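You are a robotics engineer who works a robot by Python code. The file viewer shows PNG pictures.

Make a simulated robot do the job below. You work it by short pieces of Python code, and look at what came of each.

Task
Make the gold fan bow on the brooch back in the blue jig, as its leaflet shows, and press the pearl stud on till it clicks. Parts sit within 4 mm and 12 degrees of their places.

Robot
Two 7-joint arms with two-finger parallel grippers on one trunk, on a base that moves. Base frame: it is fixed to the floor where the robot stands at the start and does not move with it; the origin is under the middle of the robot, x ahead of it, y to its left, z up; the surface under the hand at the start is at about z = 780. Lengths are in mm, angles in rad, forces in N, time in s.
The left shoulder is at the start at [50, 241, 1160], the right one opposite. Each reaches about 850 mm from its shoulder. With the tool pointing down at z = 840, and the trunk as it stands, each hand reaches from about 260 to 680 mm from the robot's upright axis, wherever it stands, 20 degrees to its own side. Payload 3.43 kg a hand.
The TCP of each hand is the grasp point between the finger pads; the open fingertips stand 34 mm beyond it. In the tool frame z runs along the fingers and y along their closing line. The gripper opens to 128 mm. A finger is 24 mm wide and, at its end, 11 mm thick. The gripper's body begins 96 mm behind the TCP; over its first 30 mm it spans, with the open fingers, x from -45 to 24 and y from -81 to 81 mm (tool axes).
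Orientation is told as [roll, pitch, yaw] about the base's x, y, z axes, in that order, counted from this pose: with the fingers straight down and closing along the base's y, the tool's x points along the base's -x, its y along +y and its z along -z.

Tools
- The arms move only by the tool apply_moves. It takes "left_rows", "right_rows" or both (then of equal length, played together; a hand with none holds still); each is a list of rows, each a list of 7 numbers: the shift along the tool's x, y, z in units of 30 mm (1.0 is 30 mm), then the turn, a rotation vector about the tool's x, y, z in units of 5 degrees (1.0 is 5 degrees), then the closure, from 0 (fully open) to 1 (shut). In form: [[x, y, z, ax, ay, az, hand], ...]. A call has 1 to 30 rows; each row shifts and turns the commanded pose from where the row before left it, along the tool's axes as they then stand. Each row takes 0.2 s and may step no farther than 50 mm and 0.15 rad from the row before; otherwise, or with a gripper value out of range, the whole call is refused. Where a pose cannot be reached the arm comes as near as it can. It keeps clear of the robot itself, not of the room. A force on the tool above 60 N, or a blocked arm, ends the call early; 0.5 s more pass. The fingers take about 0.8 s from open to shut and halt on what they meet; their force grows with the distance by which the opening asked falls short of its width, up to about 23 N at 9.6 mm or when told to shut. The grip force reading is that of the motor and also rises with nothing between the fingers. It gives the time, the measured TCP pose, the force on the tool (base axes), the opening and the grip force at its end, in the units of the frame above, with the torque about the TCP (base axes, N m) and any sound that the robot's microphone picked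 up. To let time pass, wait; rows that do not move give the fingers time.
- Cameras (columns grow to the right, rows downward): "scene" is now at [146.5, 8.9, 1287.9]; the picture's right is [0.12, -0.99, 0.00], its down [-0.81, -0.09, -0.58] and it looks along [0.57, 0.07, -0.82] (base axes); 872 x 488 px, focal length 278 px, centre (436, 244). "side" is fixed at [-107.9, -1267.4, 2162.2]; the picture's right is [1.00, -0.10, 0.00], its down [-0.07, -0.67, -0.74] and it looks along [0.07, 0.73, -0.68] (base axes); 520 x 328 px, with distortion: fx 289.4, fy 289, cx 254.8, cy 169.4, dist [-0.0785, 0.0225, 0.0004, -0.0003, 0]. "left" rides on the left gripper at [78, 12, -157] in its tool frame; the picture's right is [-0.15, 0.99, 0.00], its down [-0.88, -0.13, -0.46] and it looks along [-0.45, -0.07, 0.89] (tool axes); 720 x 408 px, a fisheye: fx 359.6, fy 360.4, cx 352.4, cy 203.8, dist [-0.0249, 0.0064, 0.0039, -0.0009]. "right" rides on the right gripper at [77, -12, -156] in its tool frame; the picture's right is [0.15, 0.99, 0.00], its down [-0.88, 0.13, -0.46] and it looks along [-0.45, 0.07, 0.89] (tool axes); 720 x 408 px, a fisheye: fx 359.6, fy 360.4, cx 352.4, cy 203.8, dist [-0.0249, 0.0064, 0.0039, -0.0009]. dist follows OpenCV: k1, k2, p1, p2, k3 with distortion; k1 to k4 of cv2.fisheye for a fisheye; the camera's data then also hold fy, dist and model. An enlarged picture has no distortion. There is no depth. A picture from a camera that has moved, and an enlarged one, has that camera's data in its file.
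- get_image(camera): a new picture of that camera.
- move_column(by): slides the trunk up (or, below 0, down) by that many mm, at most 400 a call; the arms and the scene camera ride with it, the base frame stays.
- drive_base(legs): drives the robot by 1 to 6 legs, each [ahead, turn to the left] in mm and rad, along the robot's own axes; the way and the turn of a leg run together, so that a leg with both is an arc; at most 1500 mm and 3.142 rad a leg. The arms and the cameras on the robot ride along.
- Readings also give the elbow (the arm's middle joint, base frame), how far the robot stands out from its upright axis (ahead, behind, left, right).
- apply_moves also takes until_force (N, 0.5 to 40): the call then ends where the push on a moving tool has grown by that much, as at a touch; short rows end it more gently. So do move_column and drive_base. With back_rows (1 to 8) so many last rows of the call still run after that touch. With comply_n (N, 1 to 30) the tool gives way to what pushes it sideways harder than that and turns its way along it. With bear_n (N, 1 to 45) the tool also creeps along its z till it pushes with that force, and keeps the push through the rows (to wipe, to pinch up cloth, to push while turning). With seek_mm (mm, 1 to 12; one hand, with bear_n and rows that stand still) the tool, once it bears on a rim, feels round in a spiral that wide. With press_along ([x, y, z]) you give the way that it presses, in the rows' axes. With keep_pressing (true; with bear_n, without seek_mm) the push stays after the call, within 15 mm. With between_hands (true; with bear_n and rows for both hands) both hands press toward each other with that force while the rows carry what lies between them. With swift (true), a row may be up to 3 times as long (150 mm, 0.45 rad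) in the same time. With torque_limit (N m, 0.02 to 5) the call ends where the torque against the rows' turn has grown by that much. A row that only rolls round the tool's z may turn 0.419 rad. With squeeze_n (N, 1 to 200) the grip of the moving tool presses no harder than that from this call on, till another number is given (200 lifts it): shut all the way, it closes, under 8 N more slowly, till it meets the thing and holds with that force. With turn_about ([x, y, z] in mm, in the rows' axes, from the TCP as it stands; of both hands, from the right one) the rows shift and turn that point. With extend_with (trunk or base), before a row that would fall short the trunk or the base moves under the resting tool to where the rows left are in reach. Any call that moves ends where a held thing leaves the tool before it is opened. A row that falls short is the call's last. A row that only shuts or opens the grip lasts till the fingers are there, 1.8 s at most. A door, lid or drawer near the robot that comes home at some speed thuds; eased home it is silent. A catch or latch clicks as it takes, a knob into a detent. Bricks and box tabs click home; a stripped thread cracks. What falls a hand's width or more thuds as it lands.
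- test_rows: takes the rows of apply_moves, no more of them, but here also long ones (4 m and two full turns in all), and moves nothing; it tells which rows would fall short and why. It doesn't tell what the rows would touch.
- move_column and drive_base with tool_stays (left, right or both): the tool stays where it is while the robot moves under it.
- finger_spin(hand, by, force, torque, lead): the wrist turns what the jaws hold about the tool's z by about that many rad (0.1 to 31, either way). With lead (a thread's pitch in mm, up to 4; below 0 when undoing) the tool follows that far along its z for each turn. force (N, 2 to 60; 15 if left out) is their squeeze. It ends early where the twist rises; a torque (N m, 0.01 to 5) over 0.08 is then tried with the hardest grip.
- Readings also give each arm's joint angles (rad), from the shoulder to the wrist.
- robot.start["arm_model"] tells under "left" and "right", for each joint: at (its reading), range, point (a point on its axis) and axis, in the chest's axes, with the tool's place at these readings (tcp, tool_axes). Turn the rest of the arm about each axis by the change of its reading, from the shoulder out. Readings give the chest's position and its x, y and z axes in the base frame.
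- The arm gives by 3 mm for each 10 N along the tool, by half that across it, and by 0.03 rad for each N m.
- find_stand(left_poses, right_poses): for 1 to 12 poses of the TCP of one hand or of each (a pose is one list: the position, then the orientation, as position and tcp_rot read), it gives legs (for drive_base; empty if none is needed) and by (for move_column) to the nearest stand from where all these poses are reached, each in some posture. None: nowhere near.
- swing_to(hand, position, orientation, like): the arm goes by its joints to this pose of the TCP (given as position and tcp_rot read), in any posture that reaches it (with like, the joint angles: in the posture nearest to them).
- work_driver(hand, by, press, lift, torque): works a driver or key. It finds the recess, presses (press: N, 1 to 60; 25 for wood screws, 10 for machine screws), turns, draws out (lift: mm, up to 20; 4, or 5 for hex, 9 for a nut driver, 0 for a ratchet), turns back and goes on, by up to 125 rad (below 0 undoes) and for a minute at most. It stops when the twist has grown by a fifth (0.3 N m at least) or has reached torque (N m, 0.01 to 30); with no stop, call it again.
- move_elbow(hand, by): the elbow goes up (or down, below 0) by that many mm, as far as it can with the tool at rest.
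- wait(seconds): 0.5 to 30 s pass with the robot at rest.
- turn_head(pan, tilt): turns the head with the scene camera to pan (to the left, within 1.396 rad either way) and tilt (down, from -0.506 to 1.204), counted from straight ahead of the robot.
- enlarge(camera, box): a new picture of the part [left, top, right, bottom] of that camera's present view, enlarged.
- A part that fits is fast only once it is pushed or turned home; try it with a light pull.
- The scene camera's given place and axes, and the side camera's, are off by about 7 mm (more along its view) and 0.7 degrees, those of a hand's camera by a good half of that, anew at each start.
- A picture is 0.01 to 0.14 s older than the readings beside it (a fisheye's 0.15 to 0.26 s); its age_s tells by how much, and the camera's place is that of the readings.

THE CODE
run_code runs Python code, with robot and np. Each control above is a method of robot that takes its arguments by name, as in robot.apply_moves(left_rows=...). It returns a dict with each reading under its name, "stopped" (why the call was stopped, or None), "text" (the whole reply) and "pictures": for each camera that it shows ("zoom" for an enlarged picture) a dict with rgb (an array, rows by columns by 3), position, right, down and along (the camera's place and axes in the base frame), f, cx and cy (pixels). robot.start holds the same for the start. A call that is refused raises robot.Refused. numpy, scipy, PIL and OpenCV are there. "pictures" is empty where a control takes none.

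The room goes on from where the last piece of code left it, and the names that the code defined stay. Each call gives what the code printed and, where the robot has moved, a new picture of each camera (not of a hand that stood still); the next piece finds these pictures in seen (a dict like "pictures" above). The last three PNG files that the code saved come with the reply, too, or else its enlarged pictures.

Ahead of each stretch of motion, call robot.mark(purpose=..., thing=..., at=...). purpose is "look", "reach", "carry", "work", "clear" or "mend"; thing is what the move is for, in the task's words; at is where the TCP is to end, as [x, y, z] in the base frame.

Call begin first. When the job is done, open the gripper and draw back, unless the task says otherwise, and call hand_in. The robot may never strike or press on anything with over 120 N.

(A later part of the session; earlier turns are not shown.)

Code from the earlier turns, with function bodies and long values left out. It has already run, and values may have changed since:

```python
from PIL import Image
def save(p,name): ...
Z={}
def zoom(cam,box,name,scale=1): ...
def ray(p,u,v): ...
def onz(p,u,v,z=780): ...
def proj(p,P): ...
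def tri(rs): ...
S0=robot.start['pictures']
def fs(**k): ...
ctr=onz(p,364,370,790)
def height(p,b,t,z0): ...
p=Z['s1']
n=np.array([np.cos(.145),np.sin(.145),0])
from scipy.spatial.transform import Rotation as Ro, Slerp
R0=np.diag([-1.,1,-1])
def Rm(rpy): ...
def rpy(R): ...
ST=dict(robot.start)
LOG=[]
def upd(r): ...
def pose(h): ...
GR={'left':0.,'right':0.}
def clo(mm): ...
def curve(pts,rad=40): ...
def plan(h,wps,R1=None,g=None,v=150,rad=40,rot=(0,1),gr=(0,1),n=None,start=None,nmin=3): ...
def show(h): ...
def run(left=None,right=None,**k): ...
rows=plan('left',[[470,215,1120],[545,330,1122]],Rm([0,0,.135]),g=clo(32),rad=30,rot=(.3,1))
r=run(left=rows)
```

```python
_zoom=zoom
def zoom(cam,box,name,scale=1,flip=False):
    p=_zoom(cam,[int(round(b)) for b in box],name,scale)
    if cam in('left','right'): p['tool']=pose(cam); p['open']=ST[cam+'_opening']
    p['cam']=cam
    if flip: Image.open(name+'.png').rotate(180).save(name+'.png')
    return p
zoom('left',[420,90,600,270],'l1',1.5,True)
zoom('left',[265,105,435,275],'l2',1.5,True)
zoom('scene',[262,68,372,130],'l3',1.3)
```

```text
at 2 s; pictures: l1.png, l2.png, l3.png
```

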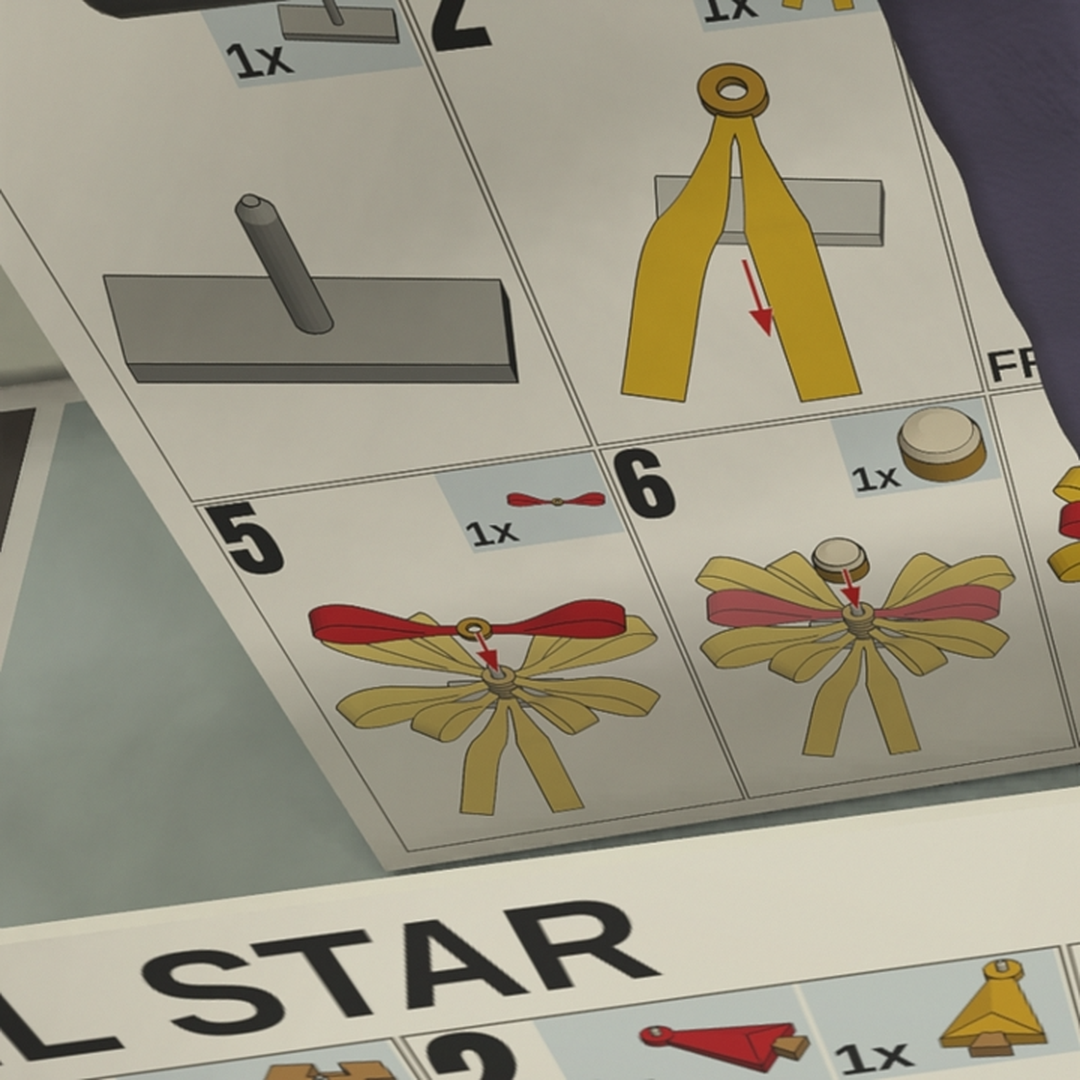

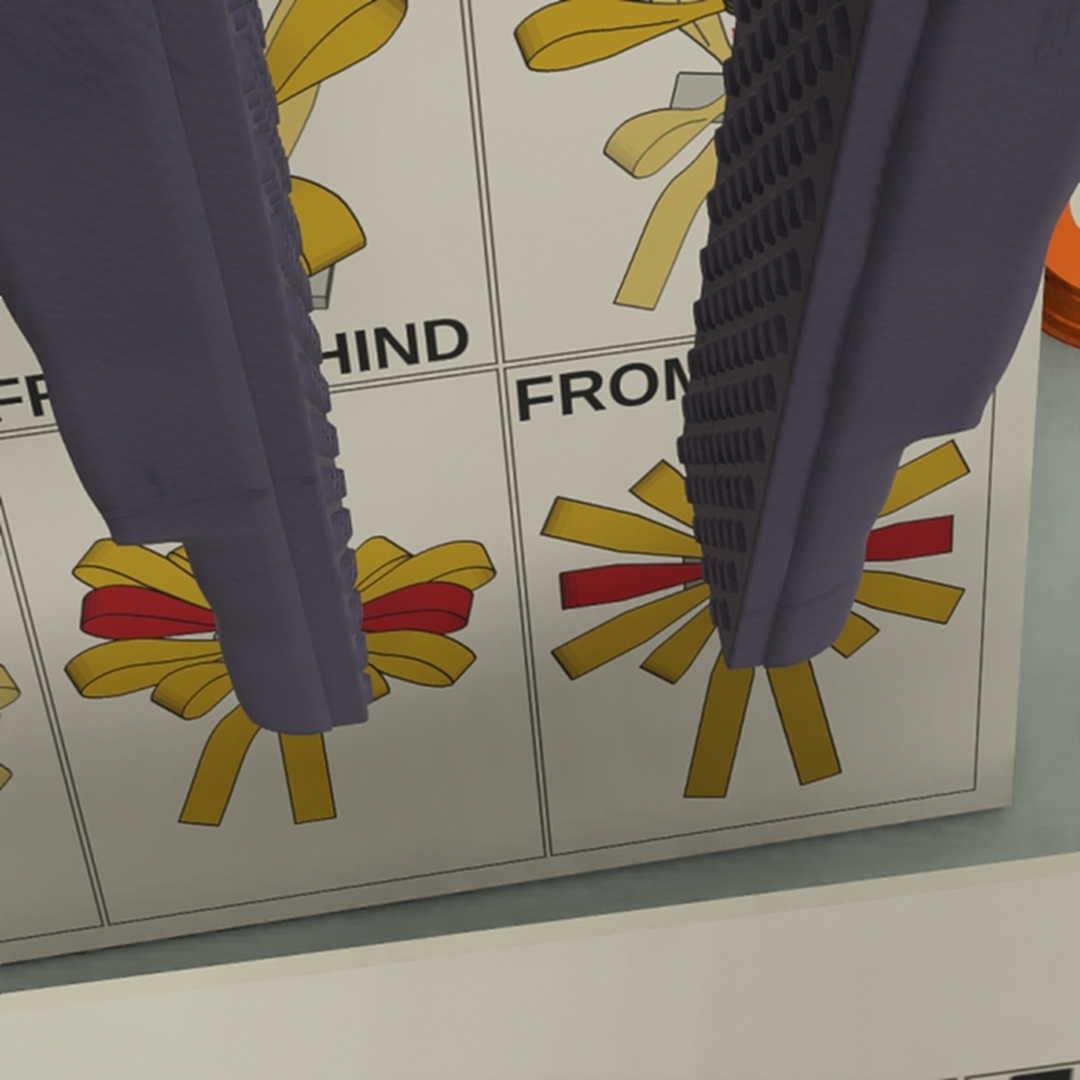

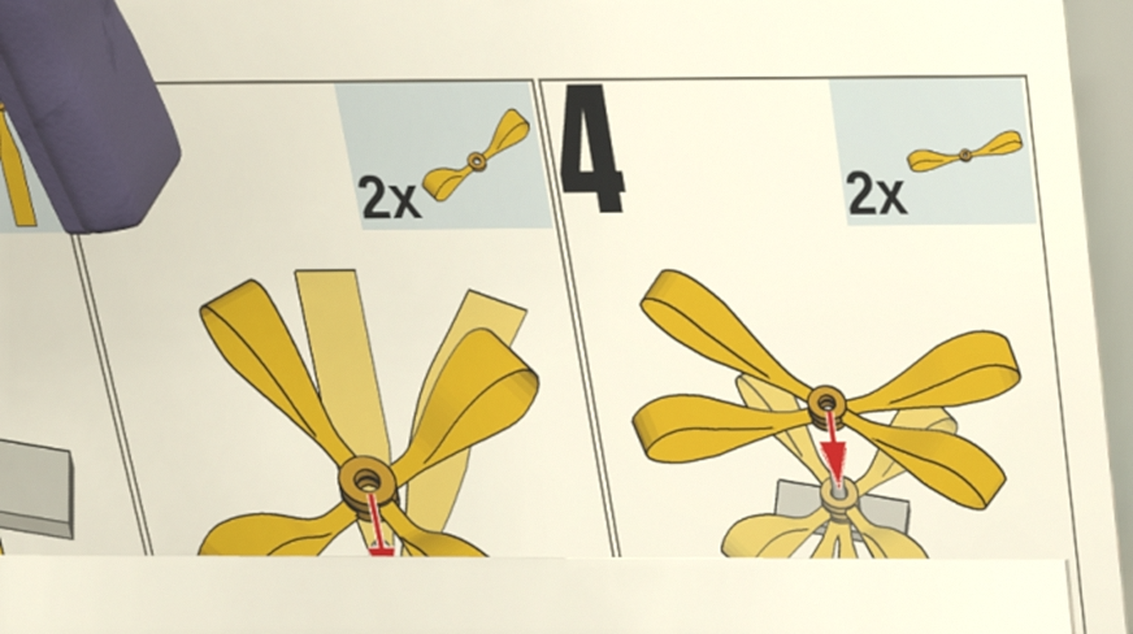

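```python
zoom('scene',[286,102,310,118],'l1',1.2)
zoom('scene',[331,100,355,116],'l2',1.2)
zoom('left',[505,118,570,183],'l3',1.4,True)
```

```text
at 2 s; pictures: l1.png, l2.png, l3.png
```

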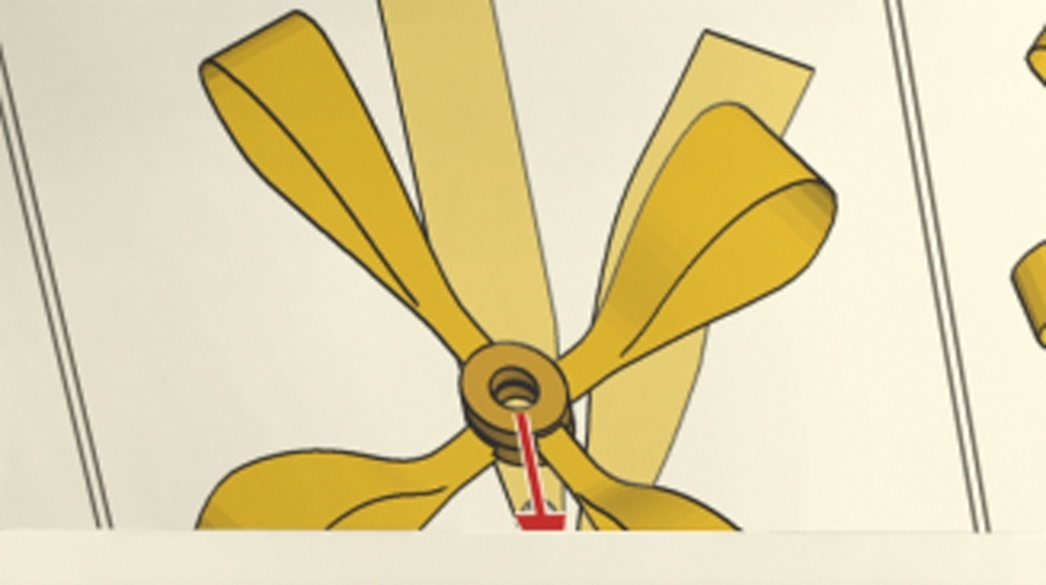

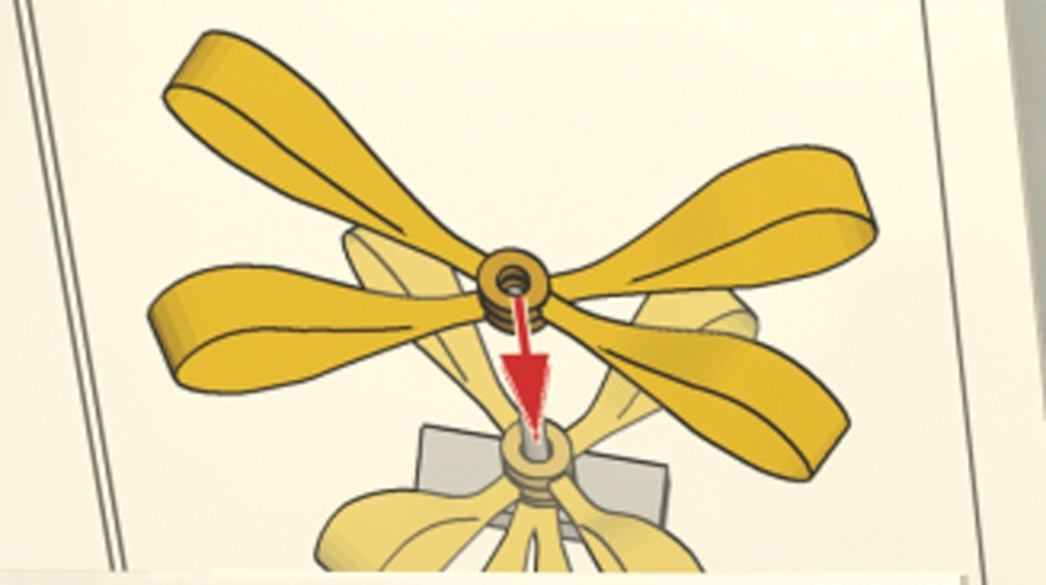

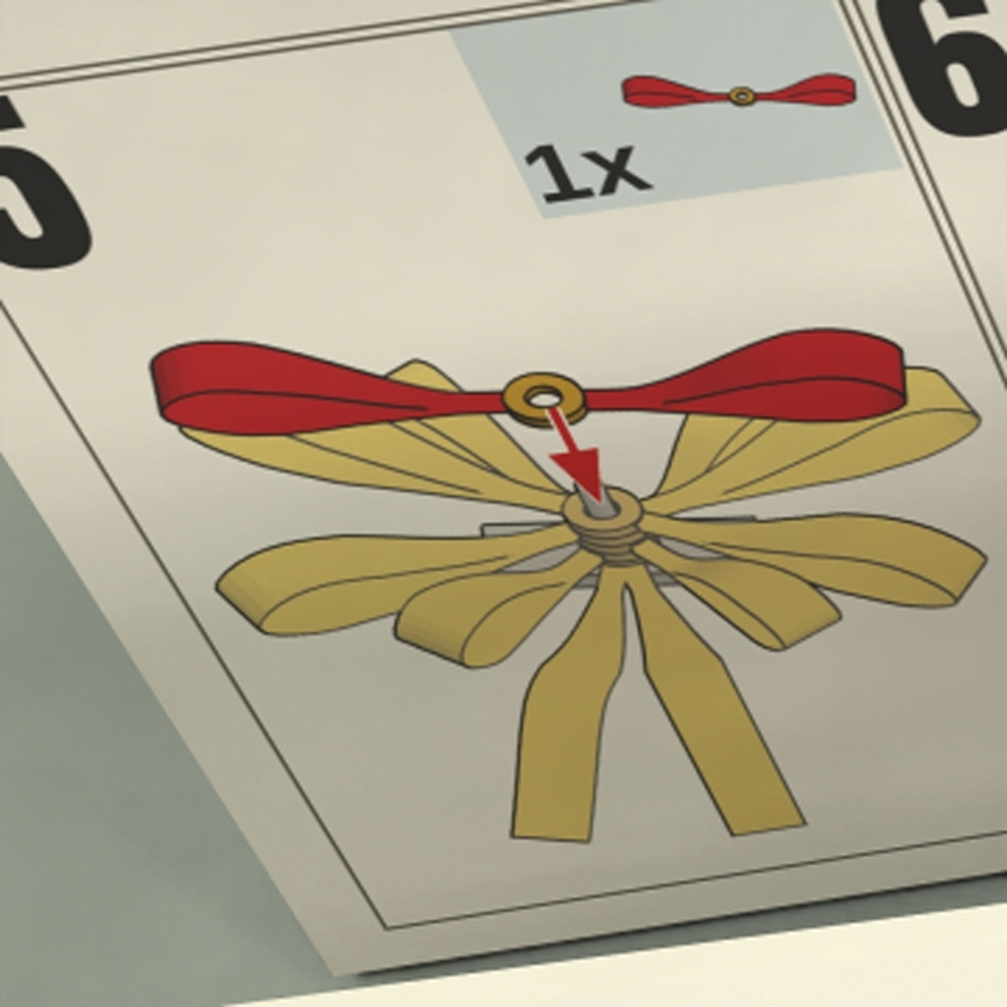

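```python
zoom('left',[20,40,140,160],'lj0')
robot.mark(purpose='reach',thing='gold ribbon tails',at=[657,43,1121])
r=upd(robot.drive_base(legs=[[121,-1.571],[207,0],[132,1.716]])); print(r['text'])
```

```text
t: 11.6
left_position: [657.1, 35.8, 1121.7]
left_tcp_rot: [-0.004, 0.003, 0.267]
left_ft_force: [0.3, -0.2, 0.3]
left_torque: [-0.02, 0.02, -0.01]
left_opening: 31.7
left_grip_force: 0.1
left_joint angles: [1.995, 0.71, -1.656, 1.112, -1.361, 1.885, -2.587]
left_elbow: [375.9, 98.6, 1261.7]
right_position: [519.6, -468.0, 1119.6]
right_tcp_rot: [0.0, 0.002, 0.137]
right_ft_force: [-0.2, 0.6, -0.6]
right_torque: [-0.01, 0.0, -0.01]
right_opening: 128.1
right_grip_force: 0.0
right_joint angles: [1.829, 0.677, -1.178, 2.005, -1.124, 1.967, -1.681]
right_elbow: [507.4, -743.8, 1234.0]
trunk travel left (down, up): [-331.0, 70.0]
robot x, y, heading: [160.6, -362.5, 0.138]
stands out: [591.0, 280.0, 488.0, 489.0]
chest position: [161.4, -364.1, 1159.8]
chest axes: [[0.9908, 0.1352, 0.0], [-0.1352, 0.9908, 0.0001], [0.0, -0.0001, 1.0]]
head pan, tilt: [0.115, 0.956]
at 12 s; pictures: scene, right, left, side, lj0.png
```

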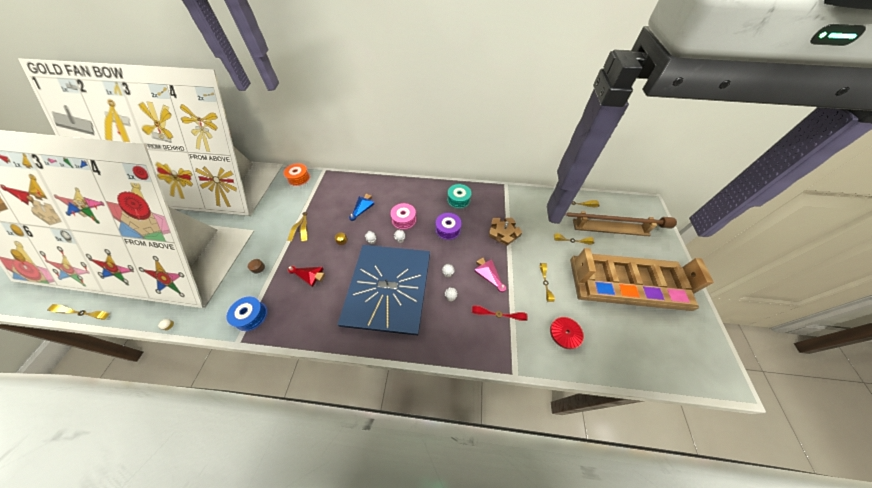

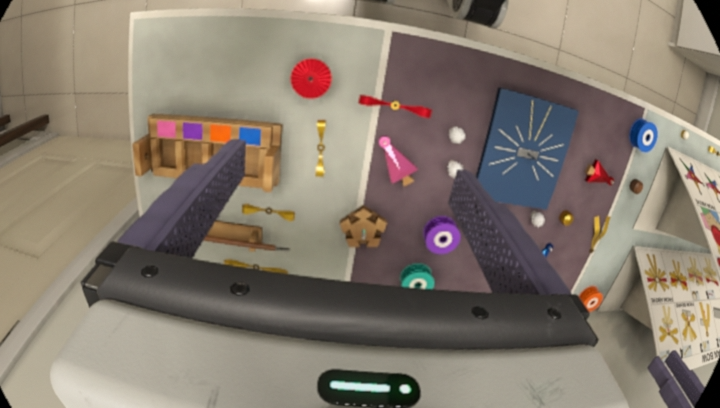

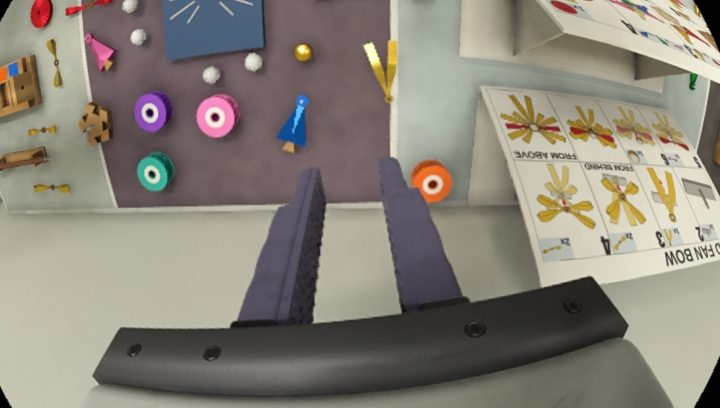

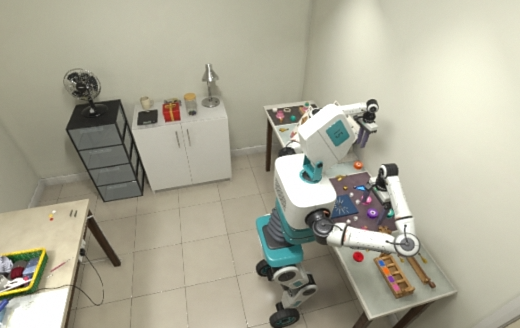

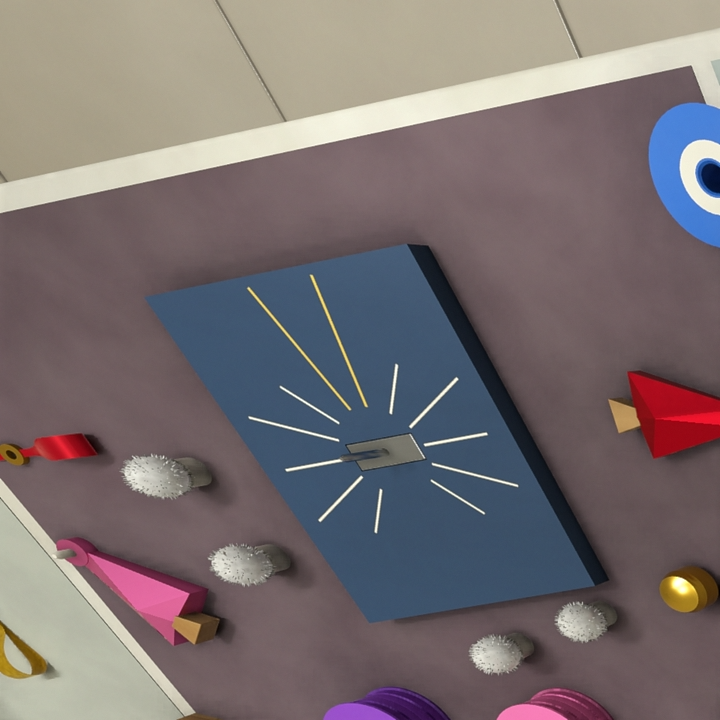

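```python
S1=dict(seen)
zoom('left',[485,85,665,265],'l1',1.5,True)
zoom('left',[325,15,445,135],'lt1')
zoom('scene',[330,255,445,320],'sj1')
```

```text
at 12 s; pictures: l1.png, lt1.png, sj1.png
```

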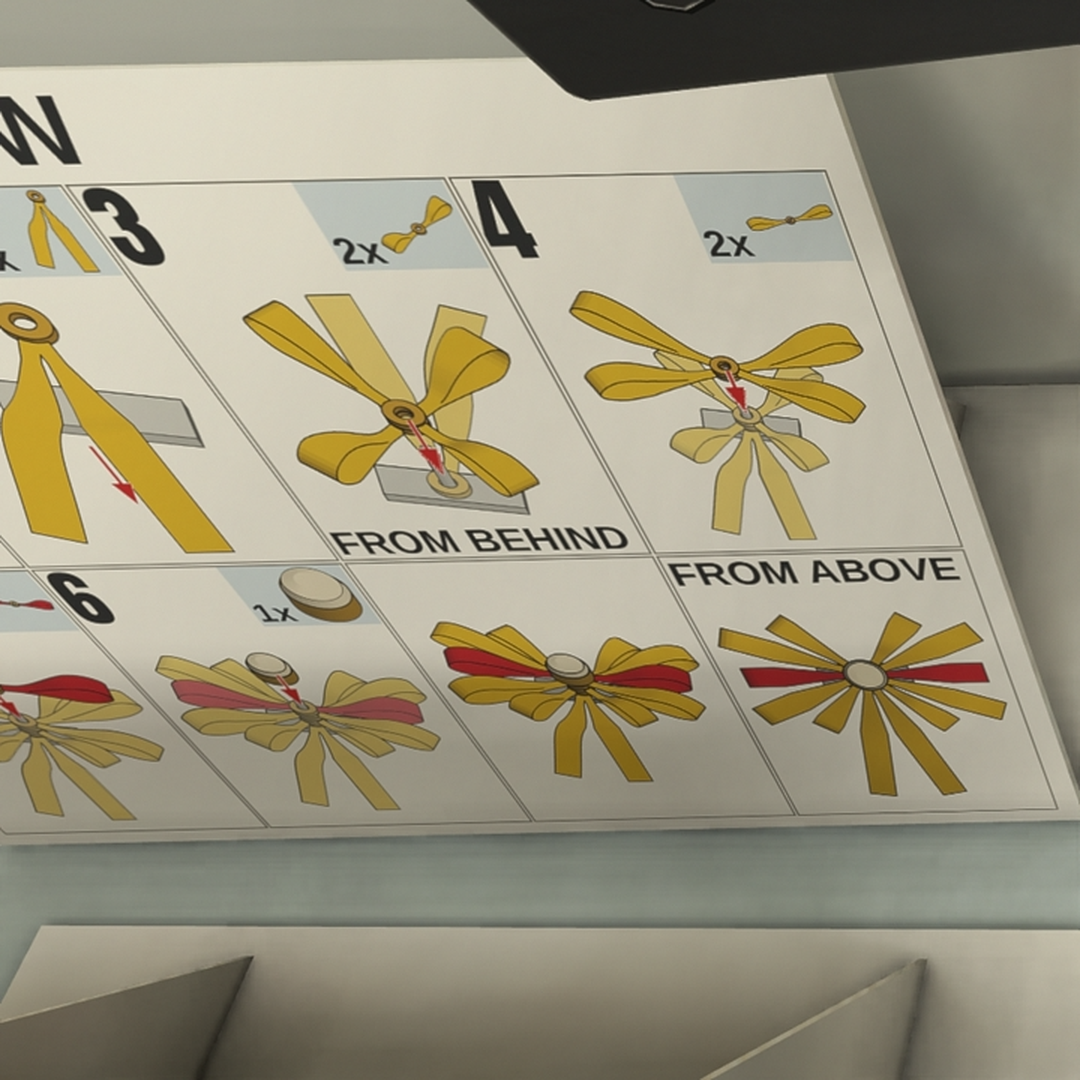

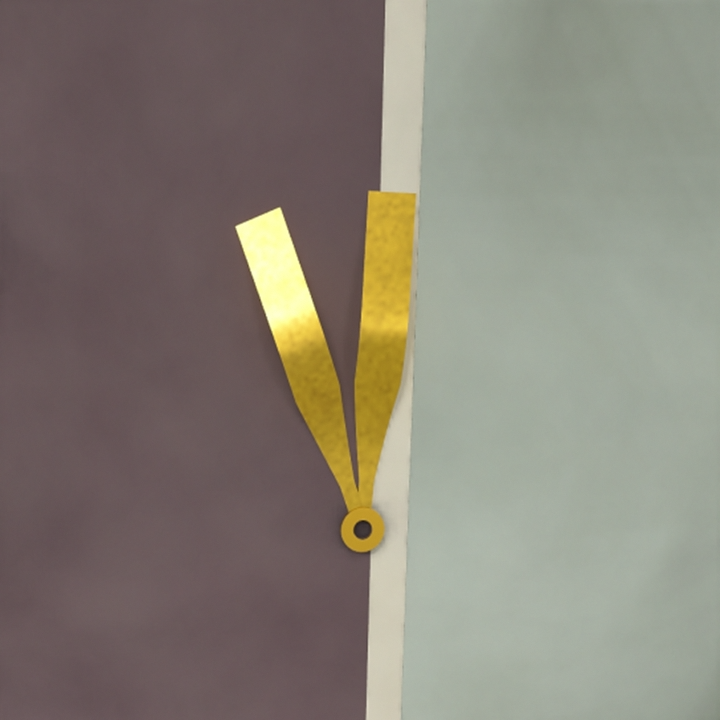

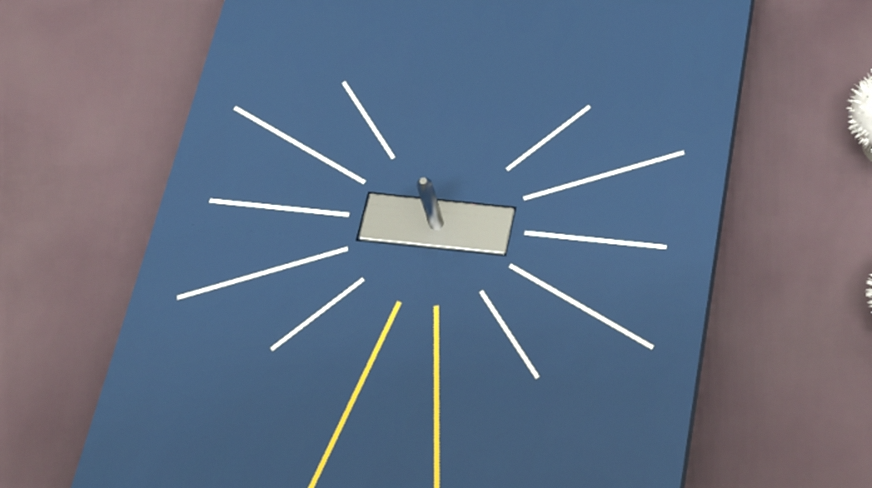

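```python
zoom('right',[468,90,588,210],'rj1')
zoom('right',[305,65,440,200],'rp1')
zoom('right',[205,165,325,285],'rp2')
```

```text
at 12 s; pictures: rj1.png, rp1.png, rp2.png
```

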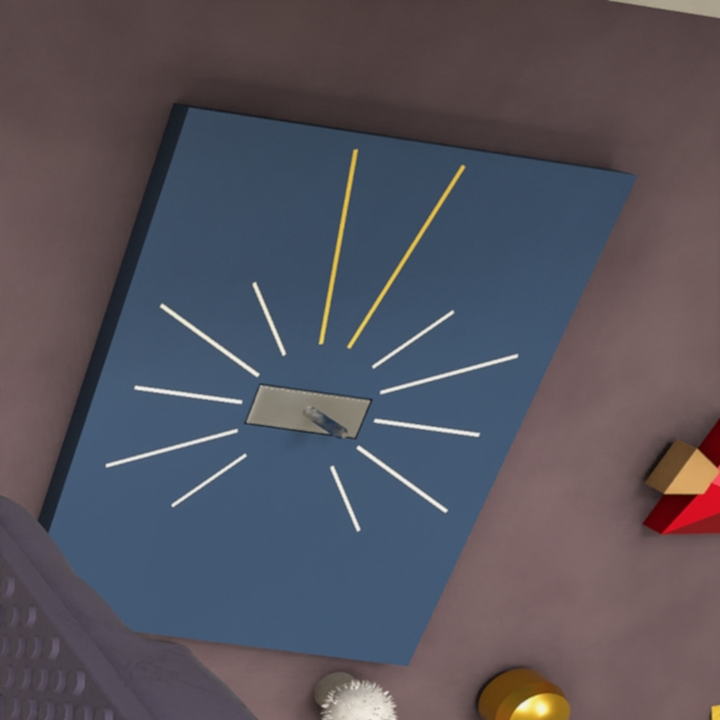

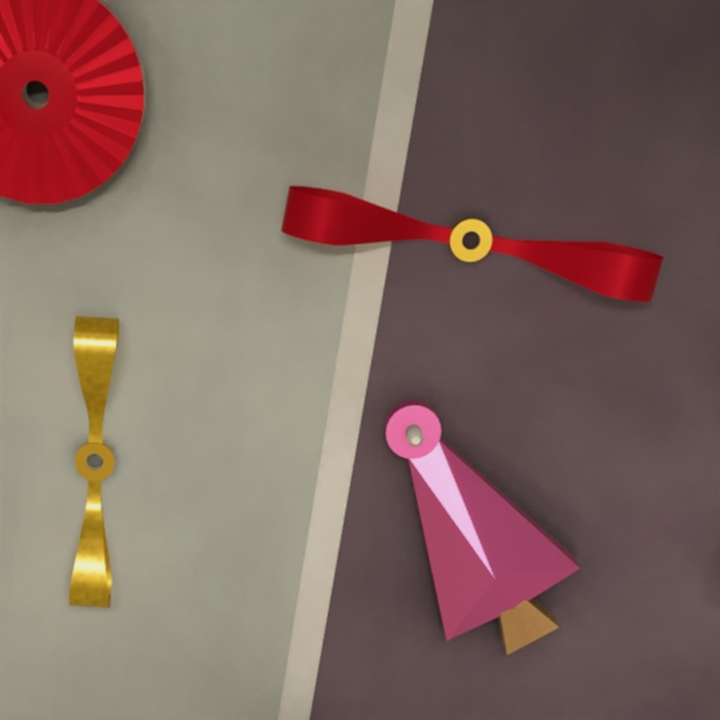

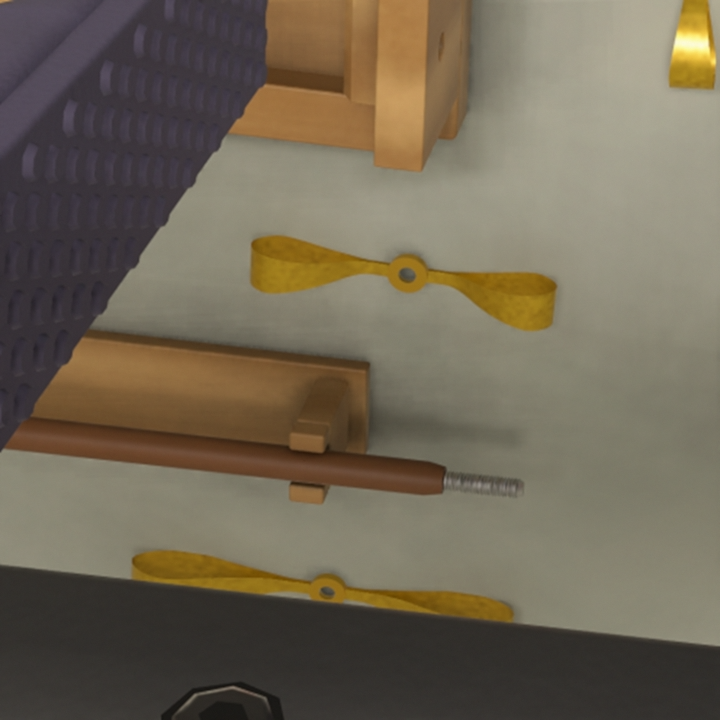

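```python
from scipy.optimize import least_squares
def camR(p): return np.stack([p['right'],p['down'],p['along']],1)
for k in ['lj0','lt1','rj1']:
    p=Z[k]; P,R=p['tool']; print(k,R.T@(p['position']-P), (R.T@camR(p)).round(4).tolist(), p['f'],p.get('fy'),p['cx'],p['cy'])
for h in ('left','right'):
    p=S0[h]; P=np.array(robot.start[h+'_position']);R=Rm(robot.start[h+'_tcp_rot']); print(h,R.T@(p['position']-P),(R.T@camR(p)).round(4).tolist())
Z['r1']['cam']='right'
OBS=[]
def ob(k,n,u,v,s=1.0): OBS.append((Z[k],n,u,v,s))
ob('r1','pb',364,370);ob('r1','pt',357.5,411);ob('r1','tR',285,91);ob('r1','tL',418,91);ob('r1','lA',138,281);ob('r1','lB',579.5,455.5)
ob('rj1','pb',309,411);ob('rj1','pt',345,434.5,2);ob('rj1','tR',355.5,149.5);ob('rj1','tL',463.5,166);ob('rj1','lA',161,305);ob('rj1','lB',447,511)
ob('sj1','pb',436.5,223.5);ob('sj1','pt',423,181);ob('sj1','lA',653,347);ob('sj1','lB',234.5,107.5)
ob('lj0','pb',383,452.5,2);ob('lj0','tR',248,288);ob('lj0','tL',311,275.5);ob('lj0','lA',248.5,417.5);ob('lj0','lB',518,486)
ob('lt1','tails',362.5,530)
ob('rp1','red',471,240.5);ob('rp1','diag',95,461.5);ob('rp2','short',407.5,275);ob('rp2','far',327.5,591)
for k in ['r1','rj1','sj1','lj0']:
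    print(k,[onz(o[0],o[2],o[3],792) for o in OBS if o[0] is Z[k] and o[1]=='pb'])
print(onz(Z['lt1'],362.5,530,783),onz(Z['lt1'],258,217,781),onz(Z['lt1'],392,192,781))
zoom('scene',[262,205,335,246],'st1')
zoom('scene',[465,255,585,325],'sp1')
zoom('scene',[535,190,635,250],'sp2')
```

```text
lj0 [  77.6   13.2 -155.8] [[-0.144, -0.8802, -0.4523], [0.9896, -0.1286, -0.0648], [-0.0012, -0.4569, 0.8895]] 827.7 None 1284.2 733.8
lt1 [  79.5   10.3 -155.4] [[-0.1445, -0.8796, -0.4534], [0.9895, -0.1299, -0.0632], [-0.0033, -0.4577, 0.8891]] 1778.8 None 173.5 1064.8
rj1 [  76.8  -11.3 -156.4] [[0.1451, -0.8787, -0.4548], [0.9895, 0.1285, 0.0675], [-0.0008, -0.4598, 0.8881]] 1496.3 None -499.5 638.3
left [  78.7   10.7 -154.8] [[-0.148, -0.8807, -0.4501], [0.989, -0.1316, -0.0678], [0.0004, -0.4552, 0.8904]]
right [  78.6   -9.5 -156.1] [[0.146, -0.8801, -0.4518], [0.9892, 0.1298, 0.067], [-0.0003, -0.4567, 0.8896]]
r1 [array([ 520.7, -175.1,  792. ])]
rj1 [array([ 525.9, -181.3,  792. ])]
sj1 [array([ 526.1, -180.3,  792. ])]
lj0 [array([ 529.7, -176.9,  792. ])]
[661.6  86.7 783. ] [589.4  47.8 781. ] [579.8  80.3 781. ]
at 12 s; pictures: st1.png, sp1.png, sp2.png
```

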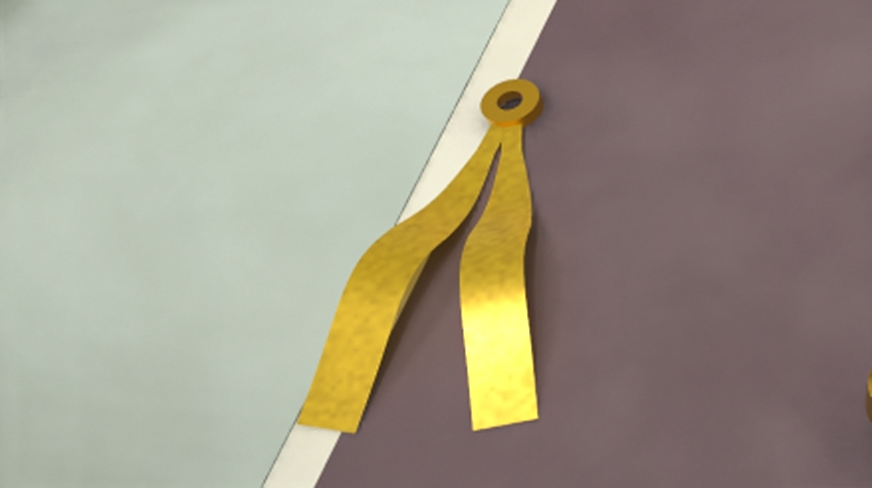

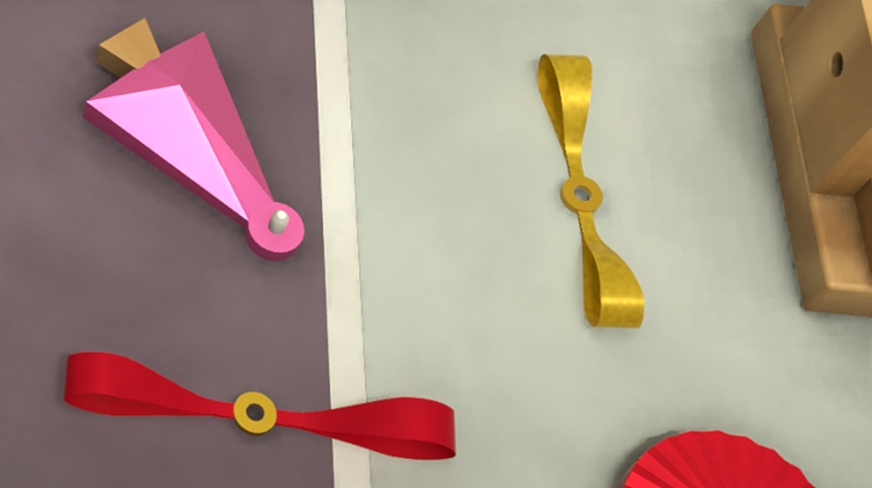

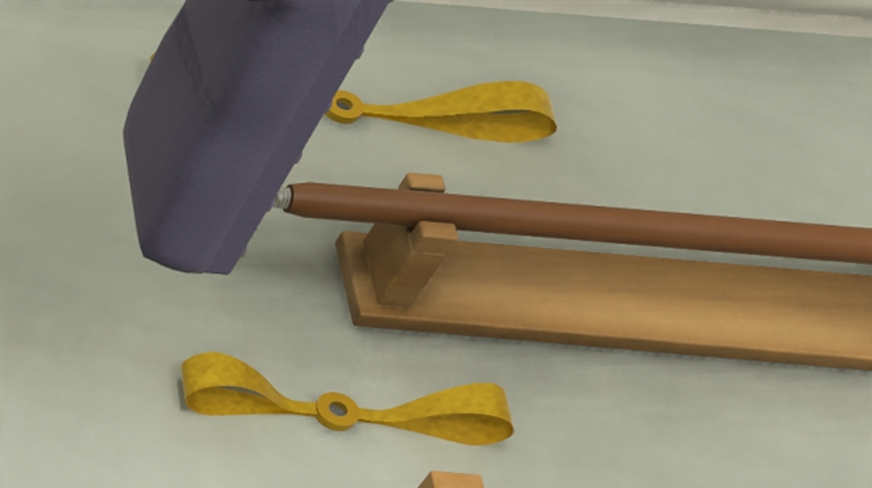

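```python
ob('st1','tails',510,100);ob('sp1','red',255,411.5);ob('sp1','diag',583,193.5);ob('sp2','short',338.5,408.5);ob('sp2','far',344,104)
# earlier scene zooms (start pose), rebuilt from their boxes
def oldzoom(box):
    p=dict(S0['scene']); w=box[2]-box[0]; h=box[3]-box[1]; s=min(872/w,488/h)
    p['f']=278.46*s; p['cx']=(436-(box[0]+box[2])/2)*s+436; p['cy']=(244-(box[1]+box[3])/2)*s+244; p['cam']='scene'; return p
print(oldzoom([140,40,400,190])['f'],oldzoom([140,40,400,190])['cx'],oldzoom([140,40,400,190])['cy'])
Z['o1']=oldzoom([505,222,578,263]);Z['o2']=oldzoom([398,183,471,224]);Z['o3']=oldzoom([625,140,705,200]);Z['o4']=oldzoom([600,135,780,275]);Z['o5']=oldzoom([222,280,302,320])
ob('o1','pb',415,254,2);ob('o1','pt',456,177,2);ob('o1','lA',794.5,376,2);ob('o1','lB',53.5,138,2);ob('o2','tails',378,120,2);ob('o3','far',396,176,2);ob('o3','short',511,420,2);ob('o4','red',271.5,422.5);ob('o4','diag',361,322);ob('o5','longL',454,257,2)
CAL={c:np.zeros(6) for c in('left','right','scene')}; PT={}; PRI={}
def fix(p,e=None):
    e=CAL[p['cam']] if e is None else e
    R=camR(p); q=dict(p); q['position']=np.array(p['position'])+R@e[:3]
    R=R@Ro.from_rotvec(e[3:]).as_matrix(); q['right'],q['down'],q['along']=R.T; return q
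def pj(p,P):
    q=np.asarray(P)-p['position']; z=q@p['along']; return np.array([p['cx']+p['f']*(q@p['right'])/z,p['cy']+p['f']*(q@p['down'])/z])
EXTRA=[]
def BA(sp=.3,sr=.0007,verbose=True):
    names=sorted({o[1] for o in OBS}); cams=list(CAL)
    key=lambda p:(p['cam'],)+tuple(np.round(p['position'],0))
    views=sorted({key(o[0]) for o in OBS})
    x0=[CAL[c]*[1,1,1,1e3,1e3,1e3] for c in cams]+[np.zeros(6)]*len(views)
    for n in names:
        o=[o for o in OBS if o[1]==n][0]; x0.append(PT.get(n,onz(o[0],o[2],o[3],790)))
    x0=np.concatenate(x0); nv=18+6*len(views); sc=np.array([1,1,1,1e-3,1e-3,1e-3])
    idx=[(cams.index(o[0]['cam']),views.index(key(o[0])),names.index(o[1])) for o in OBS]
    def f(x):
        E=x[:18].reshape(3,6)*sc; V=x[18:nv].reshape(-1,6)*sc; P=x[nv:].reshape(-1,3); r=[]
        for o,(a,b,c) in zip(OBS,idx): r.append((pj(fix(o[0],E[a]+V[b]),P[c])-o[2:4])/o[4])
        for c,e in zip(cams,E): r.append(e/(np.array([5,5,7,.008,.008,.008])*(1 if c=='scene' else .6)))
        r.append((V/[sp,sp,sp,sr,sr,sr]).ravel())
        for n,(z,s) in PRI.items(): r.append([(P[names.index(n),2]-z)/s])
        for g in EXTRA: r.append(g(dict(zip(cams,E)),dict(zip(names,P))))
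        return np.concatenate(r)
    s=least_squares(f,x0); x=s.x; sd=np.sqrt(np.diag(np.linalg.inv(s.jac.T@s.jac)))
    for i,c in enumerate(cams):
        CAL[c]=x[6*i:6*i+6]*sc
        if verbose: print(c,x[6*i:6*i+6],sd[6*i:6*i+6])
    for i,n in enumerate(names):
        PT[n]=x[nv+3*i:nv+3*i+3]
        if verbose: print(n,PT[n],sd[nv+3*i:nv+3*i+3])
    print('chi2',2*s.cost,'dof',len(s.fun)-len(x),'max px',np.abs(s.fun[:2*len(OBS)]).max())
    return s
BA();BA(1,.003)
```

```text
905.9232 976.0533333333334 663.6800000000001
code14:34: RuntimeWarning: invalid value encountered in sqrt
  s=least_squares(f,x0); x=s.x; sd=np.sqrt(np.diag(np.linalg.inv(s.jac.T@s.jac)))
left [-0.1 -2.   2.5  0.5  3.3  3.6] [2.2 2.3 3.  4.1 3.4 2.2]
right [-1.1  1.1 -1.9 -1.5  1.3 -1.6] [2.2 2.3 2.9 3.7 2.8 1.8]
scene [-3.8 -2.  -1.6 -4.4  1.  -5.7] [2.5 2.8 2.9 4.1 2.6 1.9]
diag [ 619.5 -487.   774.7] [2.6 2.5 3.2]
far [ 867.  -547.1  775.6] [3.  2.6 3.7]
lA [ 508.6 -242.   784.6] [2.5 2.4 2.8]
lB [ 546.9 -109.1  784.5] [2.5 2.3 2.8]
longL [-2380.  -5063.4  8524.7] [nan nan nan]
pb [ 527.5 -175.7  784.8] [2.5 2.4 2.8]
pt [ 527.5 -175.5  809. ] [2.5 2.3 2.8]
red [ 527.8 -401.7  774.5] [2.6 2.5 3. ]
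short [ 745.6 -543.   775.6] [2.7 2.5 3.5]
tL [ 440.8 -170.3  784.1] [2.6 2.4 2.7]
tR [ 446.1 -206.   784.1] [2.6 2.4 2.7]
tails [661.4  89.2 776. ] [2.5 2.2 3.3]
chi2 14.970694393202765 dof 46 max px 1.080372778212336
left [-0.3 -1.7  3.  -0.3  2.7  2.9] [2.4 2.5 3.3 4.2 3.7 3.4]
right [-1.2  1.  -2.1 -1.4  0.5  0.6] [2.4 2.4 3.1 3.9 3.4 3.2]
scene [-3.8 -1.9 -2.  -3.6  1.5 -3.7] [2.7 3.1 3.2 4.8 3.6 3.6]
diag [ 619.5 -487.8  774.2] [3.  3.  4.1]
far [ 867.2 -548.5  775.2] [4.1 3.4 4.7]
lA [ 508.9 -242.3  784.2] [2.7 2.6 3.5]
lB [ 547.5 -109.3  784.2] [2.7 2.5 3.5]
longL [-3507.3 -7296.5 11692. ] [2.4e+08 4.8e+08 6.8e+08]
pb [ 527.9 -175.9  784.5] [2.7 2.6 3.4]
pt [ 527.9 -175.8  808.8] [2.7 2.5 3.4]
red [ 527.8 -402.2  774.1] [2.9 2.8 3.8]
short [ 745.7 -544.1  775.1] [3.5 3.2 4.5]
tL [ 441.2 -170.3  783.8] [2.7 2.6 3.4]
tR [ 446.4 -206.1  783.8] [2.7 2.6 3.4]
tails [662.8  89.3 775.4] [2.9 2.6 4. ]
chi2 10.28082545998663 dof 46 max px 0.698392399996635
at 12 s; pictures: none, as the robot has not moved
```

```python
PT.pop('longL'); PRI['longL']=(780,10)
zoom('left',[285,130,415,260],'lf1')
robot.mark(purpose='reach',thing='gold ribbon tails',at=[661,89,846])
rows=plan('left',[[661,85,930],[661,89,846]],Rm([0,0,.286]),g=clo(26),v=170,rad=70)
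print(robot.test_rows(left_rows=rows)['text'])
r=run(left=rows)
zoom('left',[285,65,415,195],'lt2')
zoom('scene',[250,175,345,250],'st2')
```

```text
every row is in reach
left t 13.8 pos [661.3, 90.0, 845.8] rot [-0.002, 0.002, 0.284] F [0.1, 0.5, 0.2] T [0.01, 0.01, 0.0] open 25.7 0.0 q [1.531, 0.834, -1.772, 1.164, -1.503, 1.351, -2.667] elb [371.6, 125.8, 1143.8] chest [162.9, -362.7, 1159.9] stop None
{"left joints allow a turn about the tool's z of": [0.349, -5.585]}
at 14 s; pictures: scene, left, side, lf1.png, lt2.png, st2.png
```

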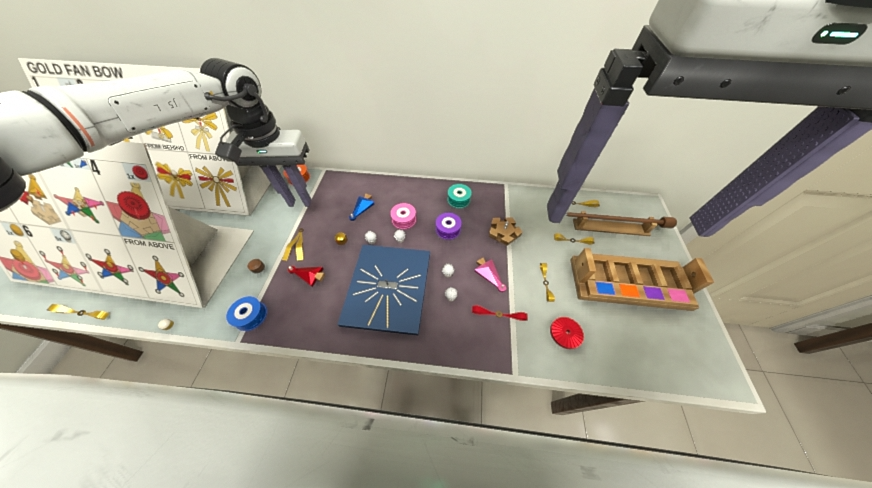

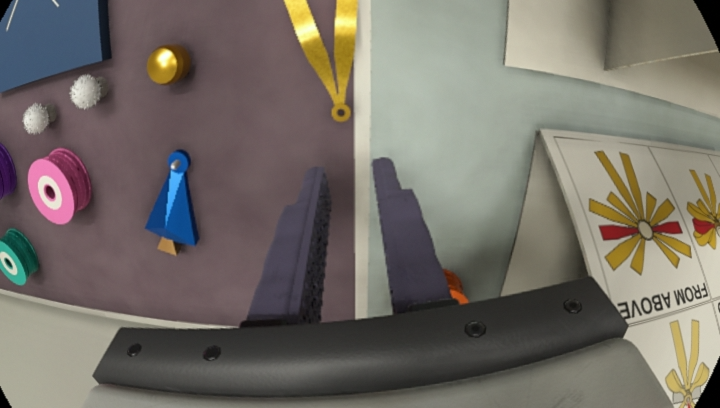

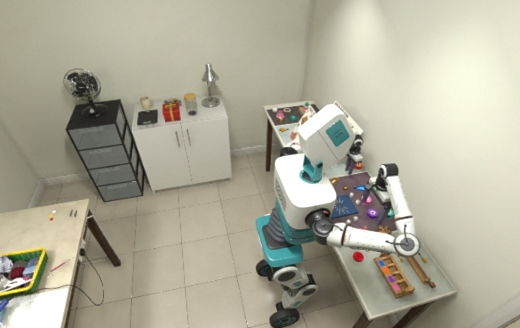

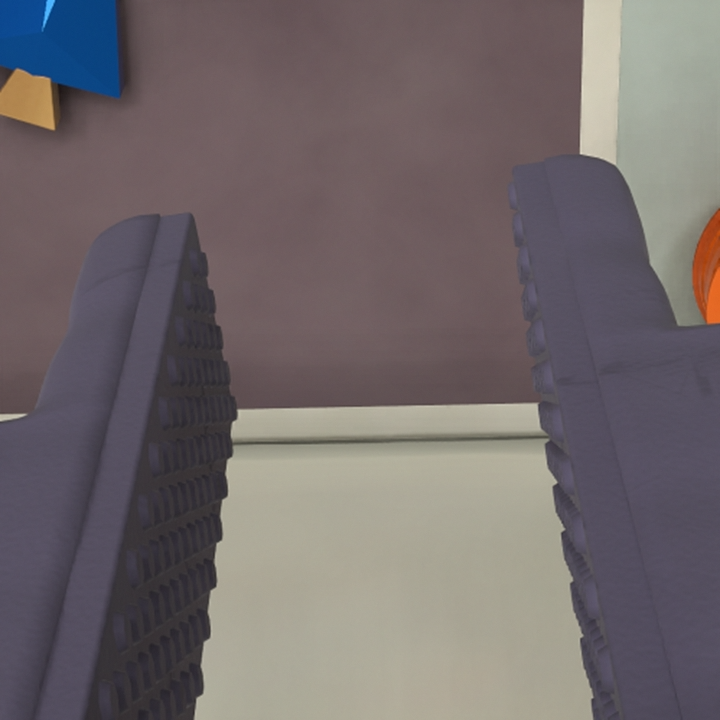

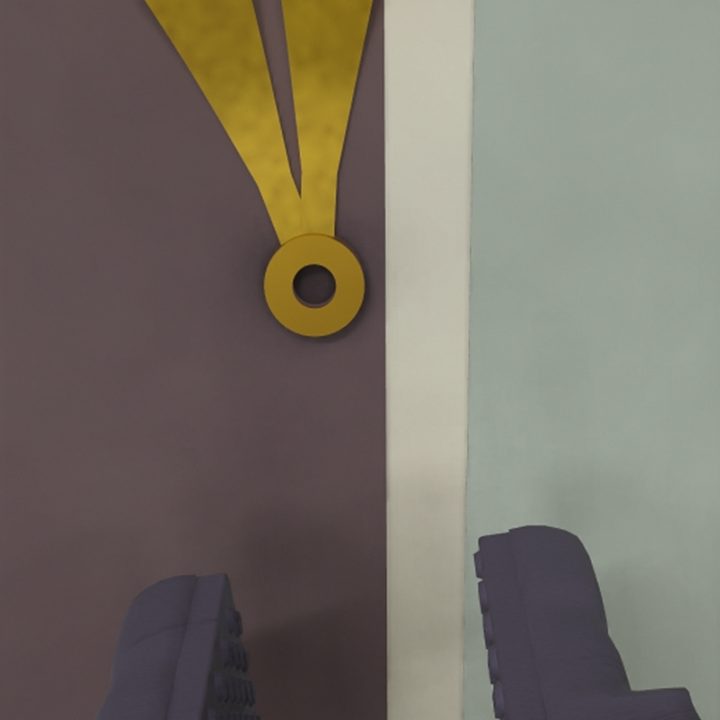

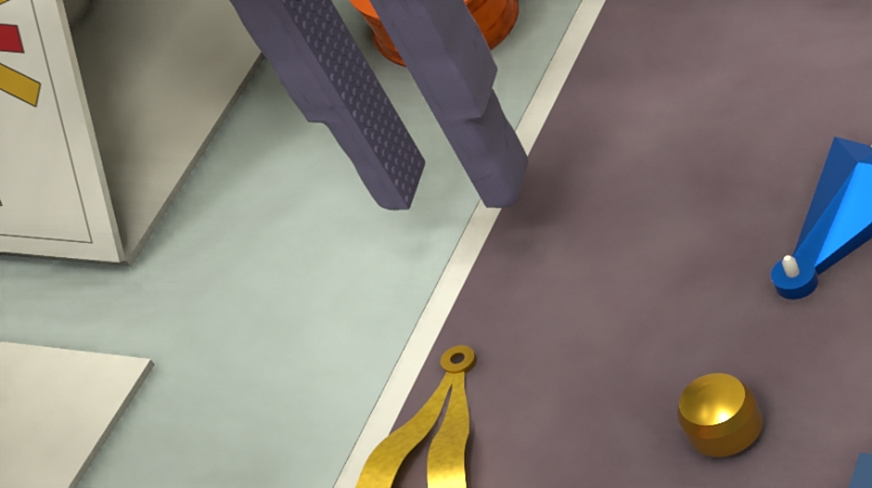

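```python
ob('lt2','tails2',314.5,285);ob('st2','tails2',457.5,358)
s=BA()
p=fix(Z['lt2']);z=PT['tails2'][2]
print('dia',np.linalg.norm(onz(p,264,285,z)-onz(p,365,285,z)),np.linalg.norm(onz(p,293,285,z)-onz(p,336,285,z)))
p=Z['lt2']; P,R=p['tool']; print(R.T@(p['position']-P), (R.T@camR(p)).round(4).tolist())
def intool(p,u,v,zt,T=None):
    P,R=T or p['tool']; o,d=ray(fix(p),u,v); o=R.T@(o-P); d=R.T@d; return o+d*(zt-o[2])/d[2]
print(intool(p,227,573,34),intool(p,478,537,34),intool(Z['lf1'],191,212,34),intool(Z['lf1'],512,166,34))
zoom('scene',[258,222,331,263],'st3')
zoom('left',[265,0,395,130],'lt3')
zoom('right',[570,185,650,265],'rt3')
```

```text
left [  4.2  -6.8   3.3 -20.3  -6.5  -2.5] [2.1 2.3 3.  3.3 3.2 2. ]
right [-2.1  5.2 -2.  -8.6  0.6 -1. ] [2.2 2.3 2.9 3.6 2.8 1.8]
scene [-0.9 -6.3 -0.4  3.5  0.6 -3.9] [2.5 2.8 2.9 4.  2.6 1.9]
diag [ 625.4 -486.1  780.4] [2.5 2.5 3.1]
far [ 871.4 -546.   783. ] [2.9 2.5 3.6]
lA [ 515.2 -242.4  790. ] [2.4 2.4 2.7]
lB [ 553.7 -109.8  789.9] [2.3 2.3 2.7]
longL [334.8 372.4 780. ] [ 4.5  7.8 10. ]
pb [ 534.2 -176.2  790.2] [2.4 2.4 2.7]
pt [ 534.1 -176.1  814.3] [2.4 2.3 2.7]
red [ 534.3 -401.2  779.7] [2.5 2.5 2.9]
short [ 750.8 -541.9  782.1] [2.6 2.5 3.4]
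tL [ 447.9 -170.6  788.3] [2.4 2.4 2.7]
tR [ 453.1 -206.3  788.6] [2.4 2.4 2.7]
tails [667.1  87.2 783.8] [2.4 2.2 3.2]
tails2 [633.   82.3 766.4] [2.3 2.  3.7]
chi2 87.58019873200818 dof 48 max px 1.5051563423526204
dia 12.478006868283643 5.312418469582958
[  79.3   12.4 -156.6] [[-0.1453, -0.8806, -0.4512], [0.9893, -0.1291, -0.0666], [0.0004, -0.456, 0.8899]]
[ 10.4 -10.6  34. ] [10.7 16.4 34. ] [ 10.6 -15.   34. ] [10.8 18.  34. ]
at 14 s; pictures: st3.png, lt3.png, rt3.png
```

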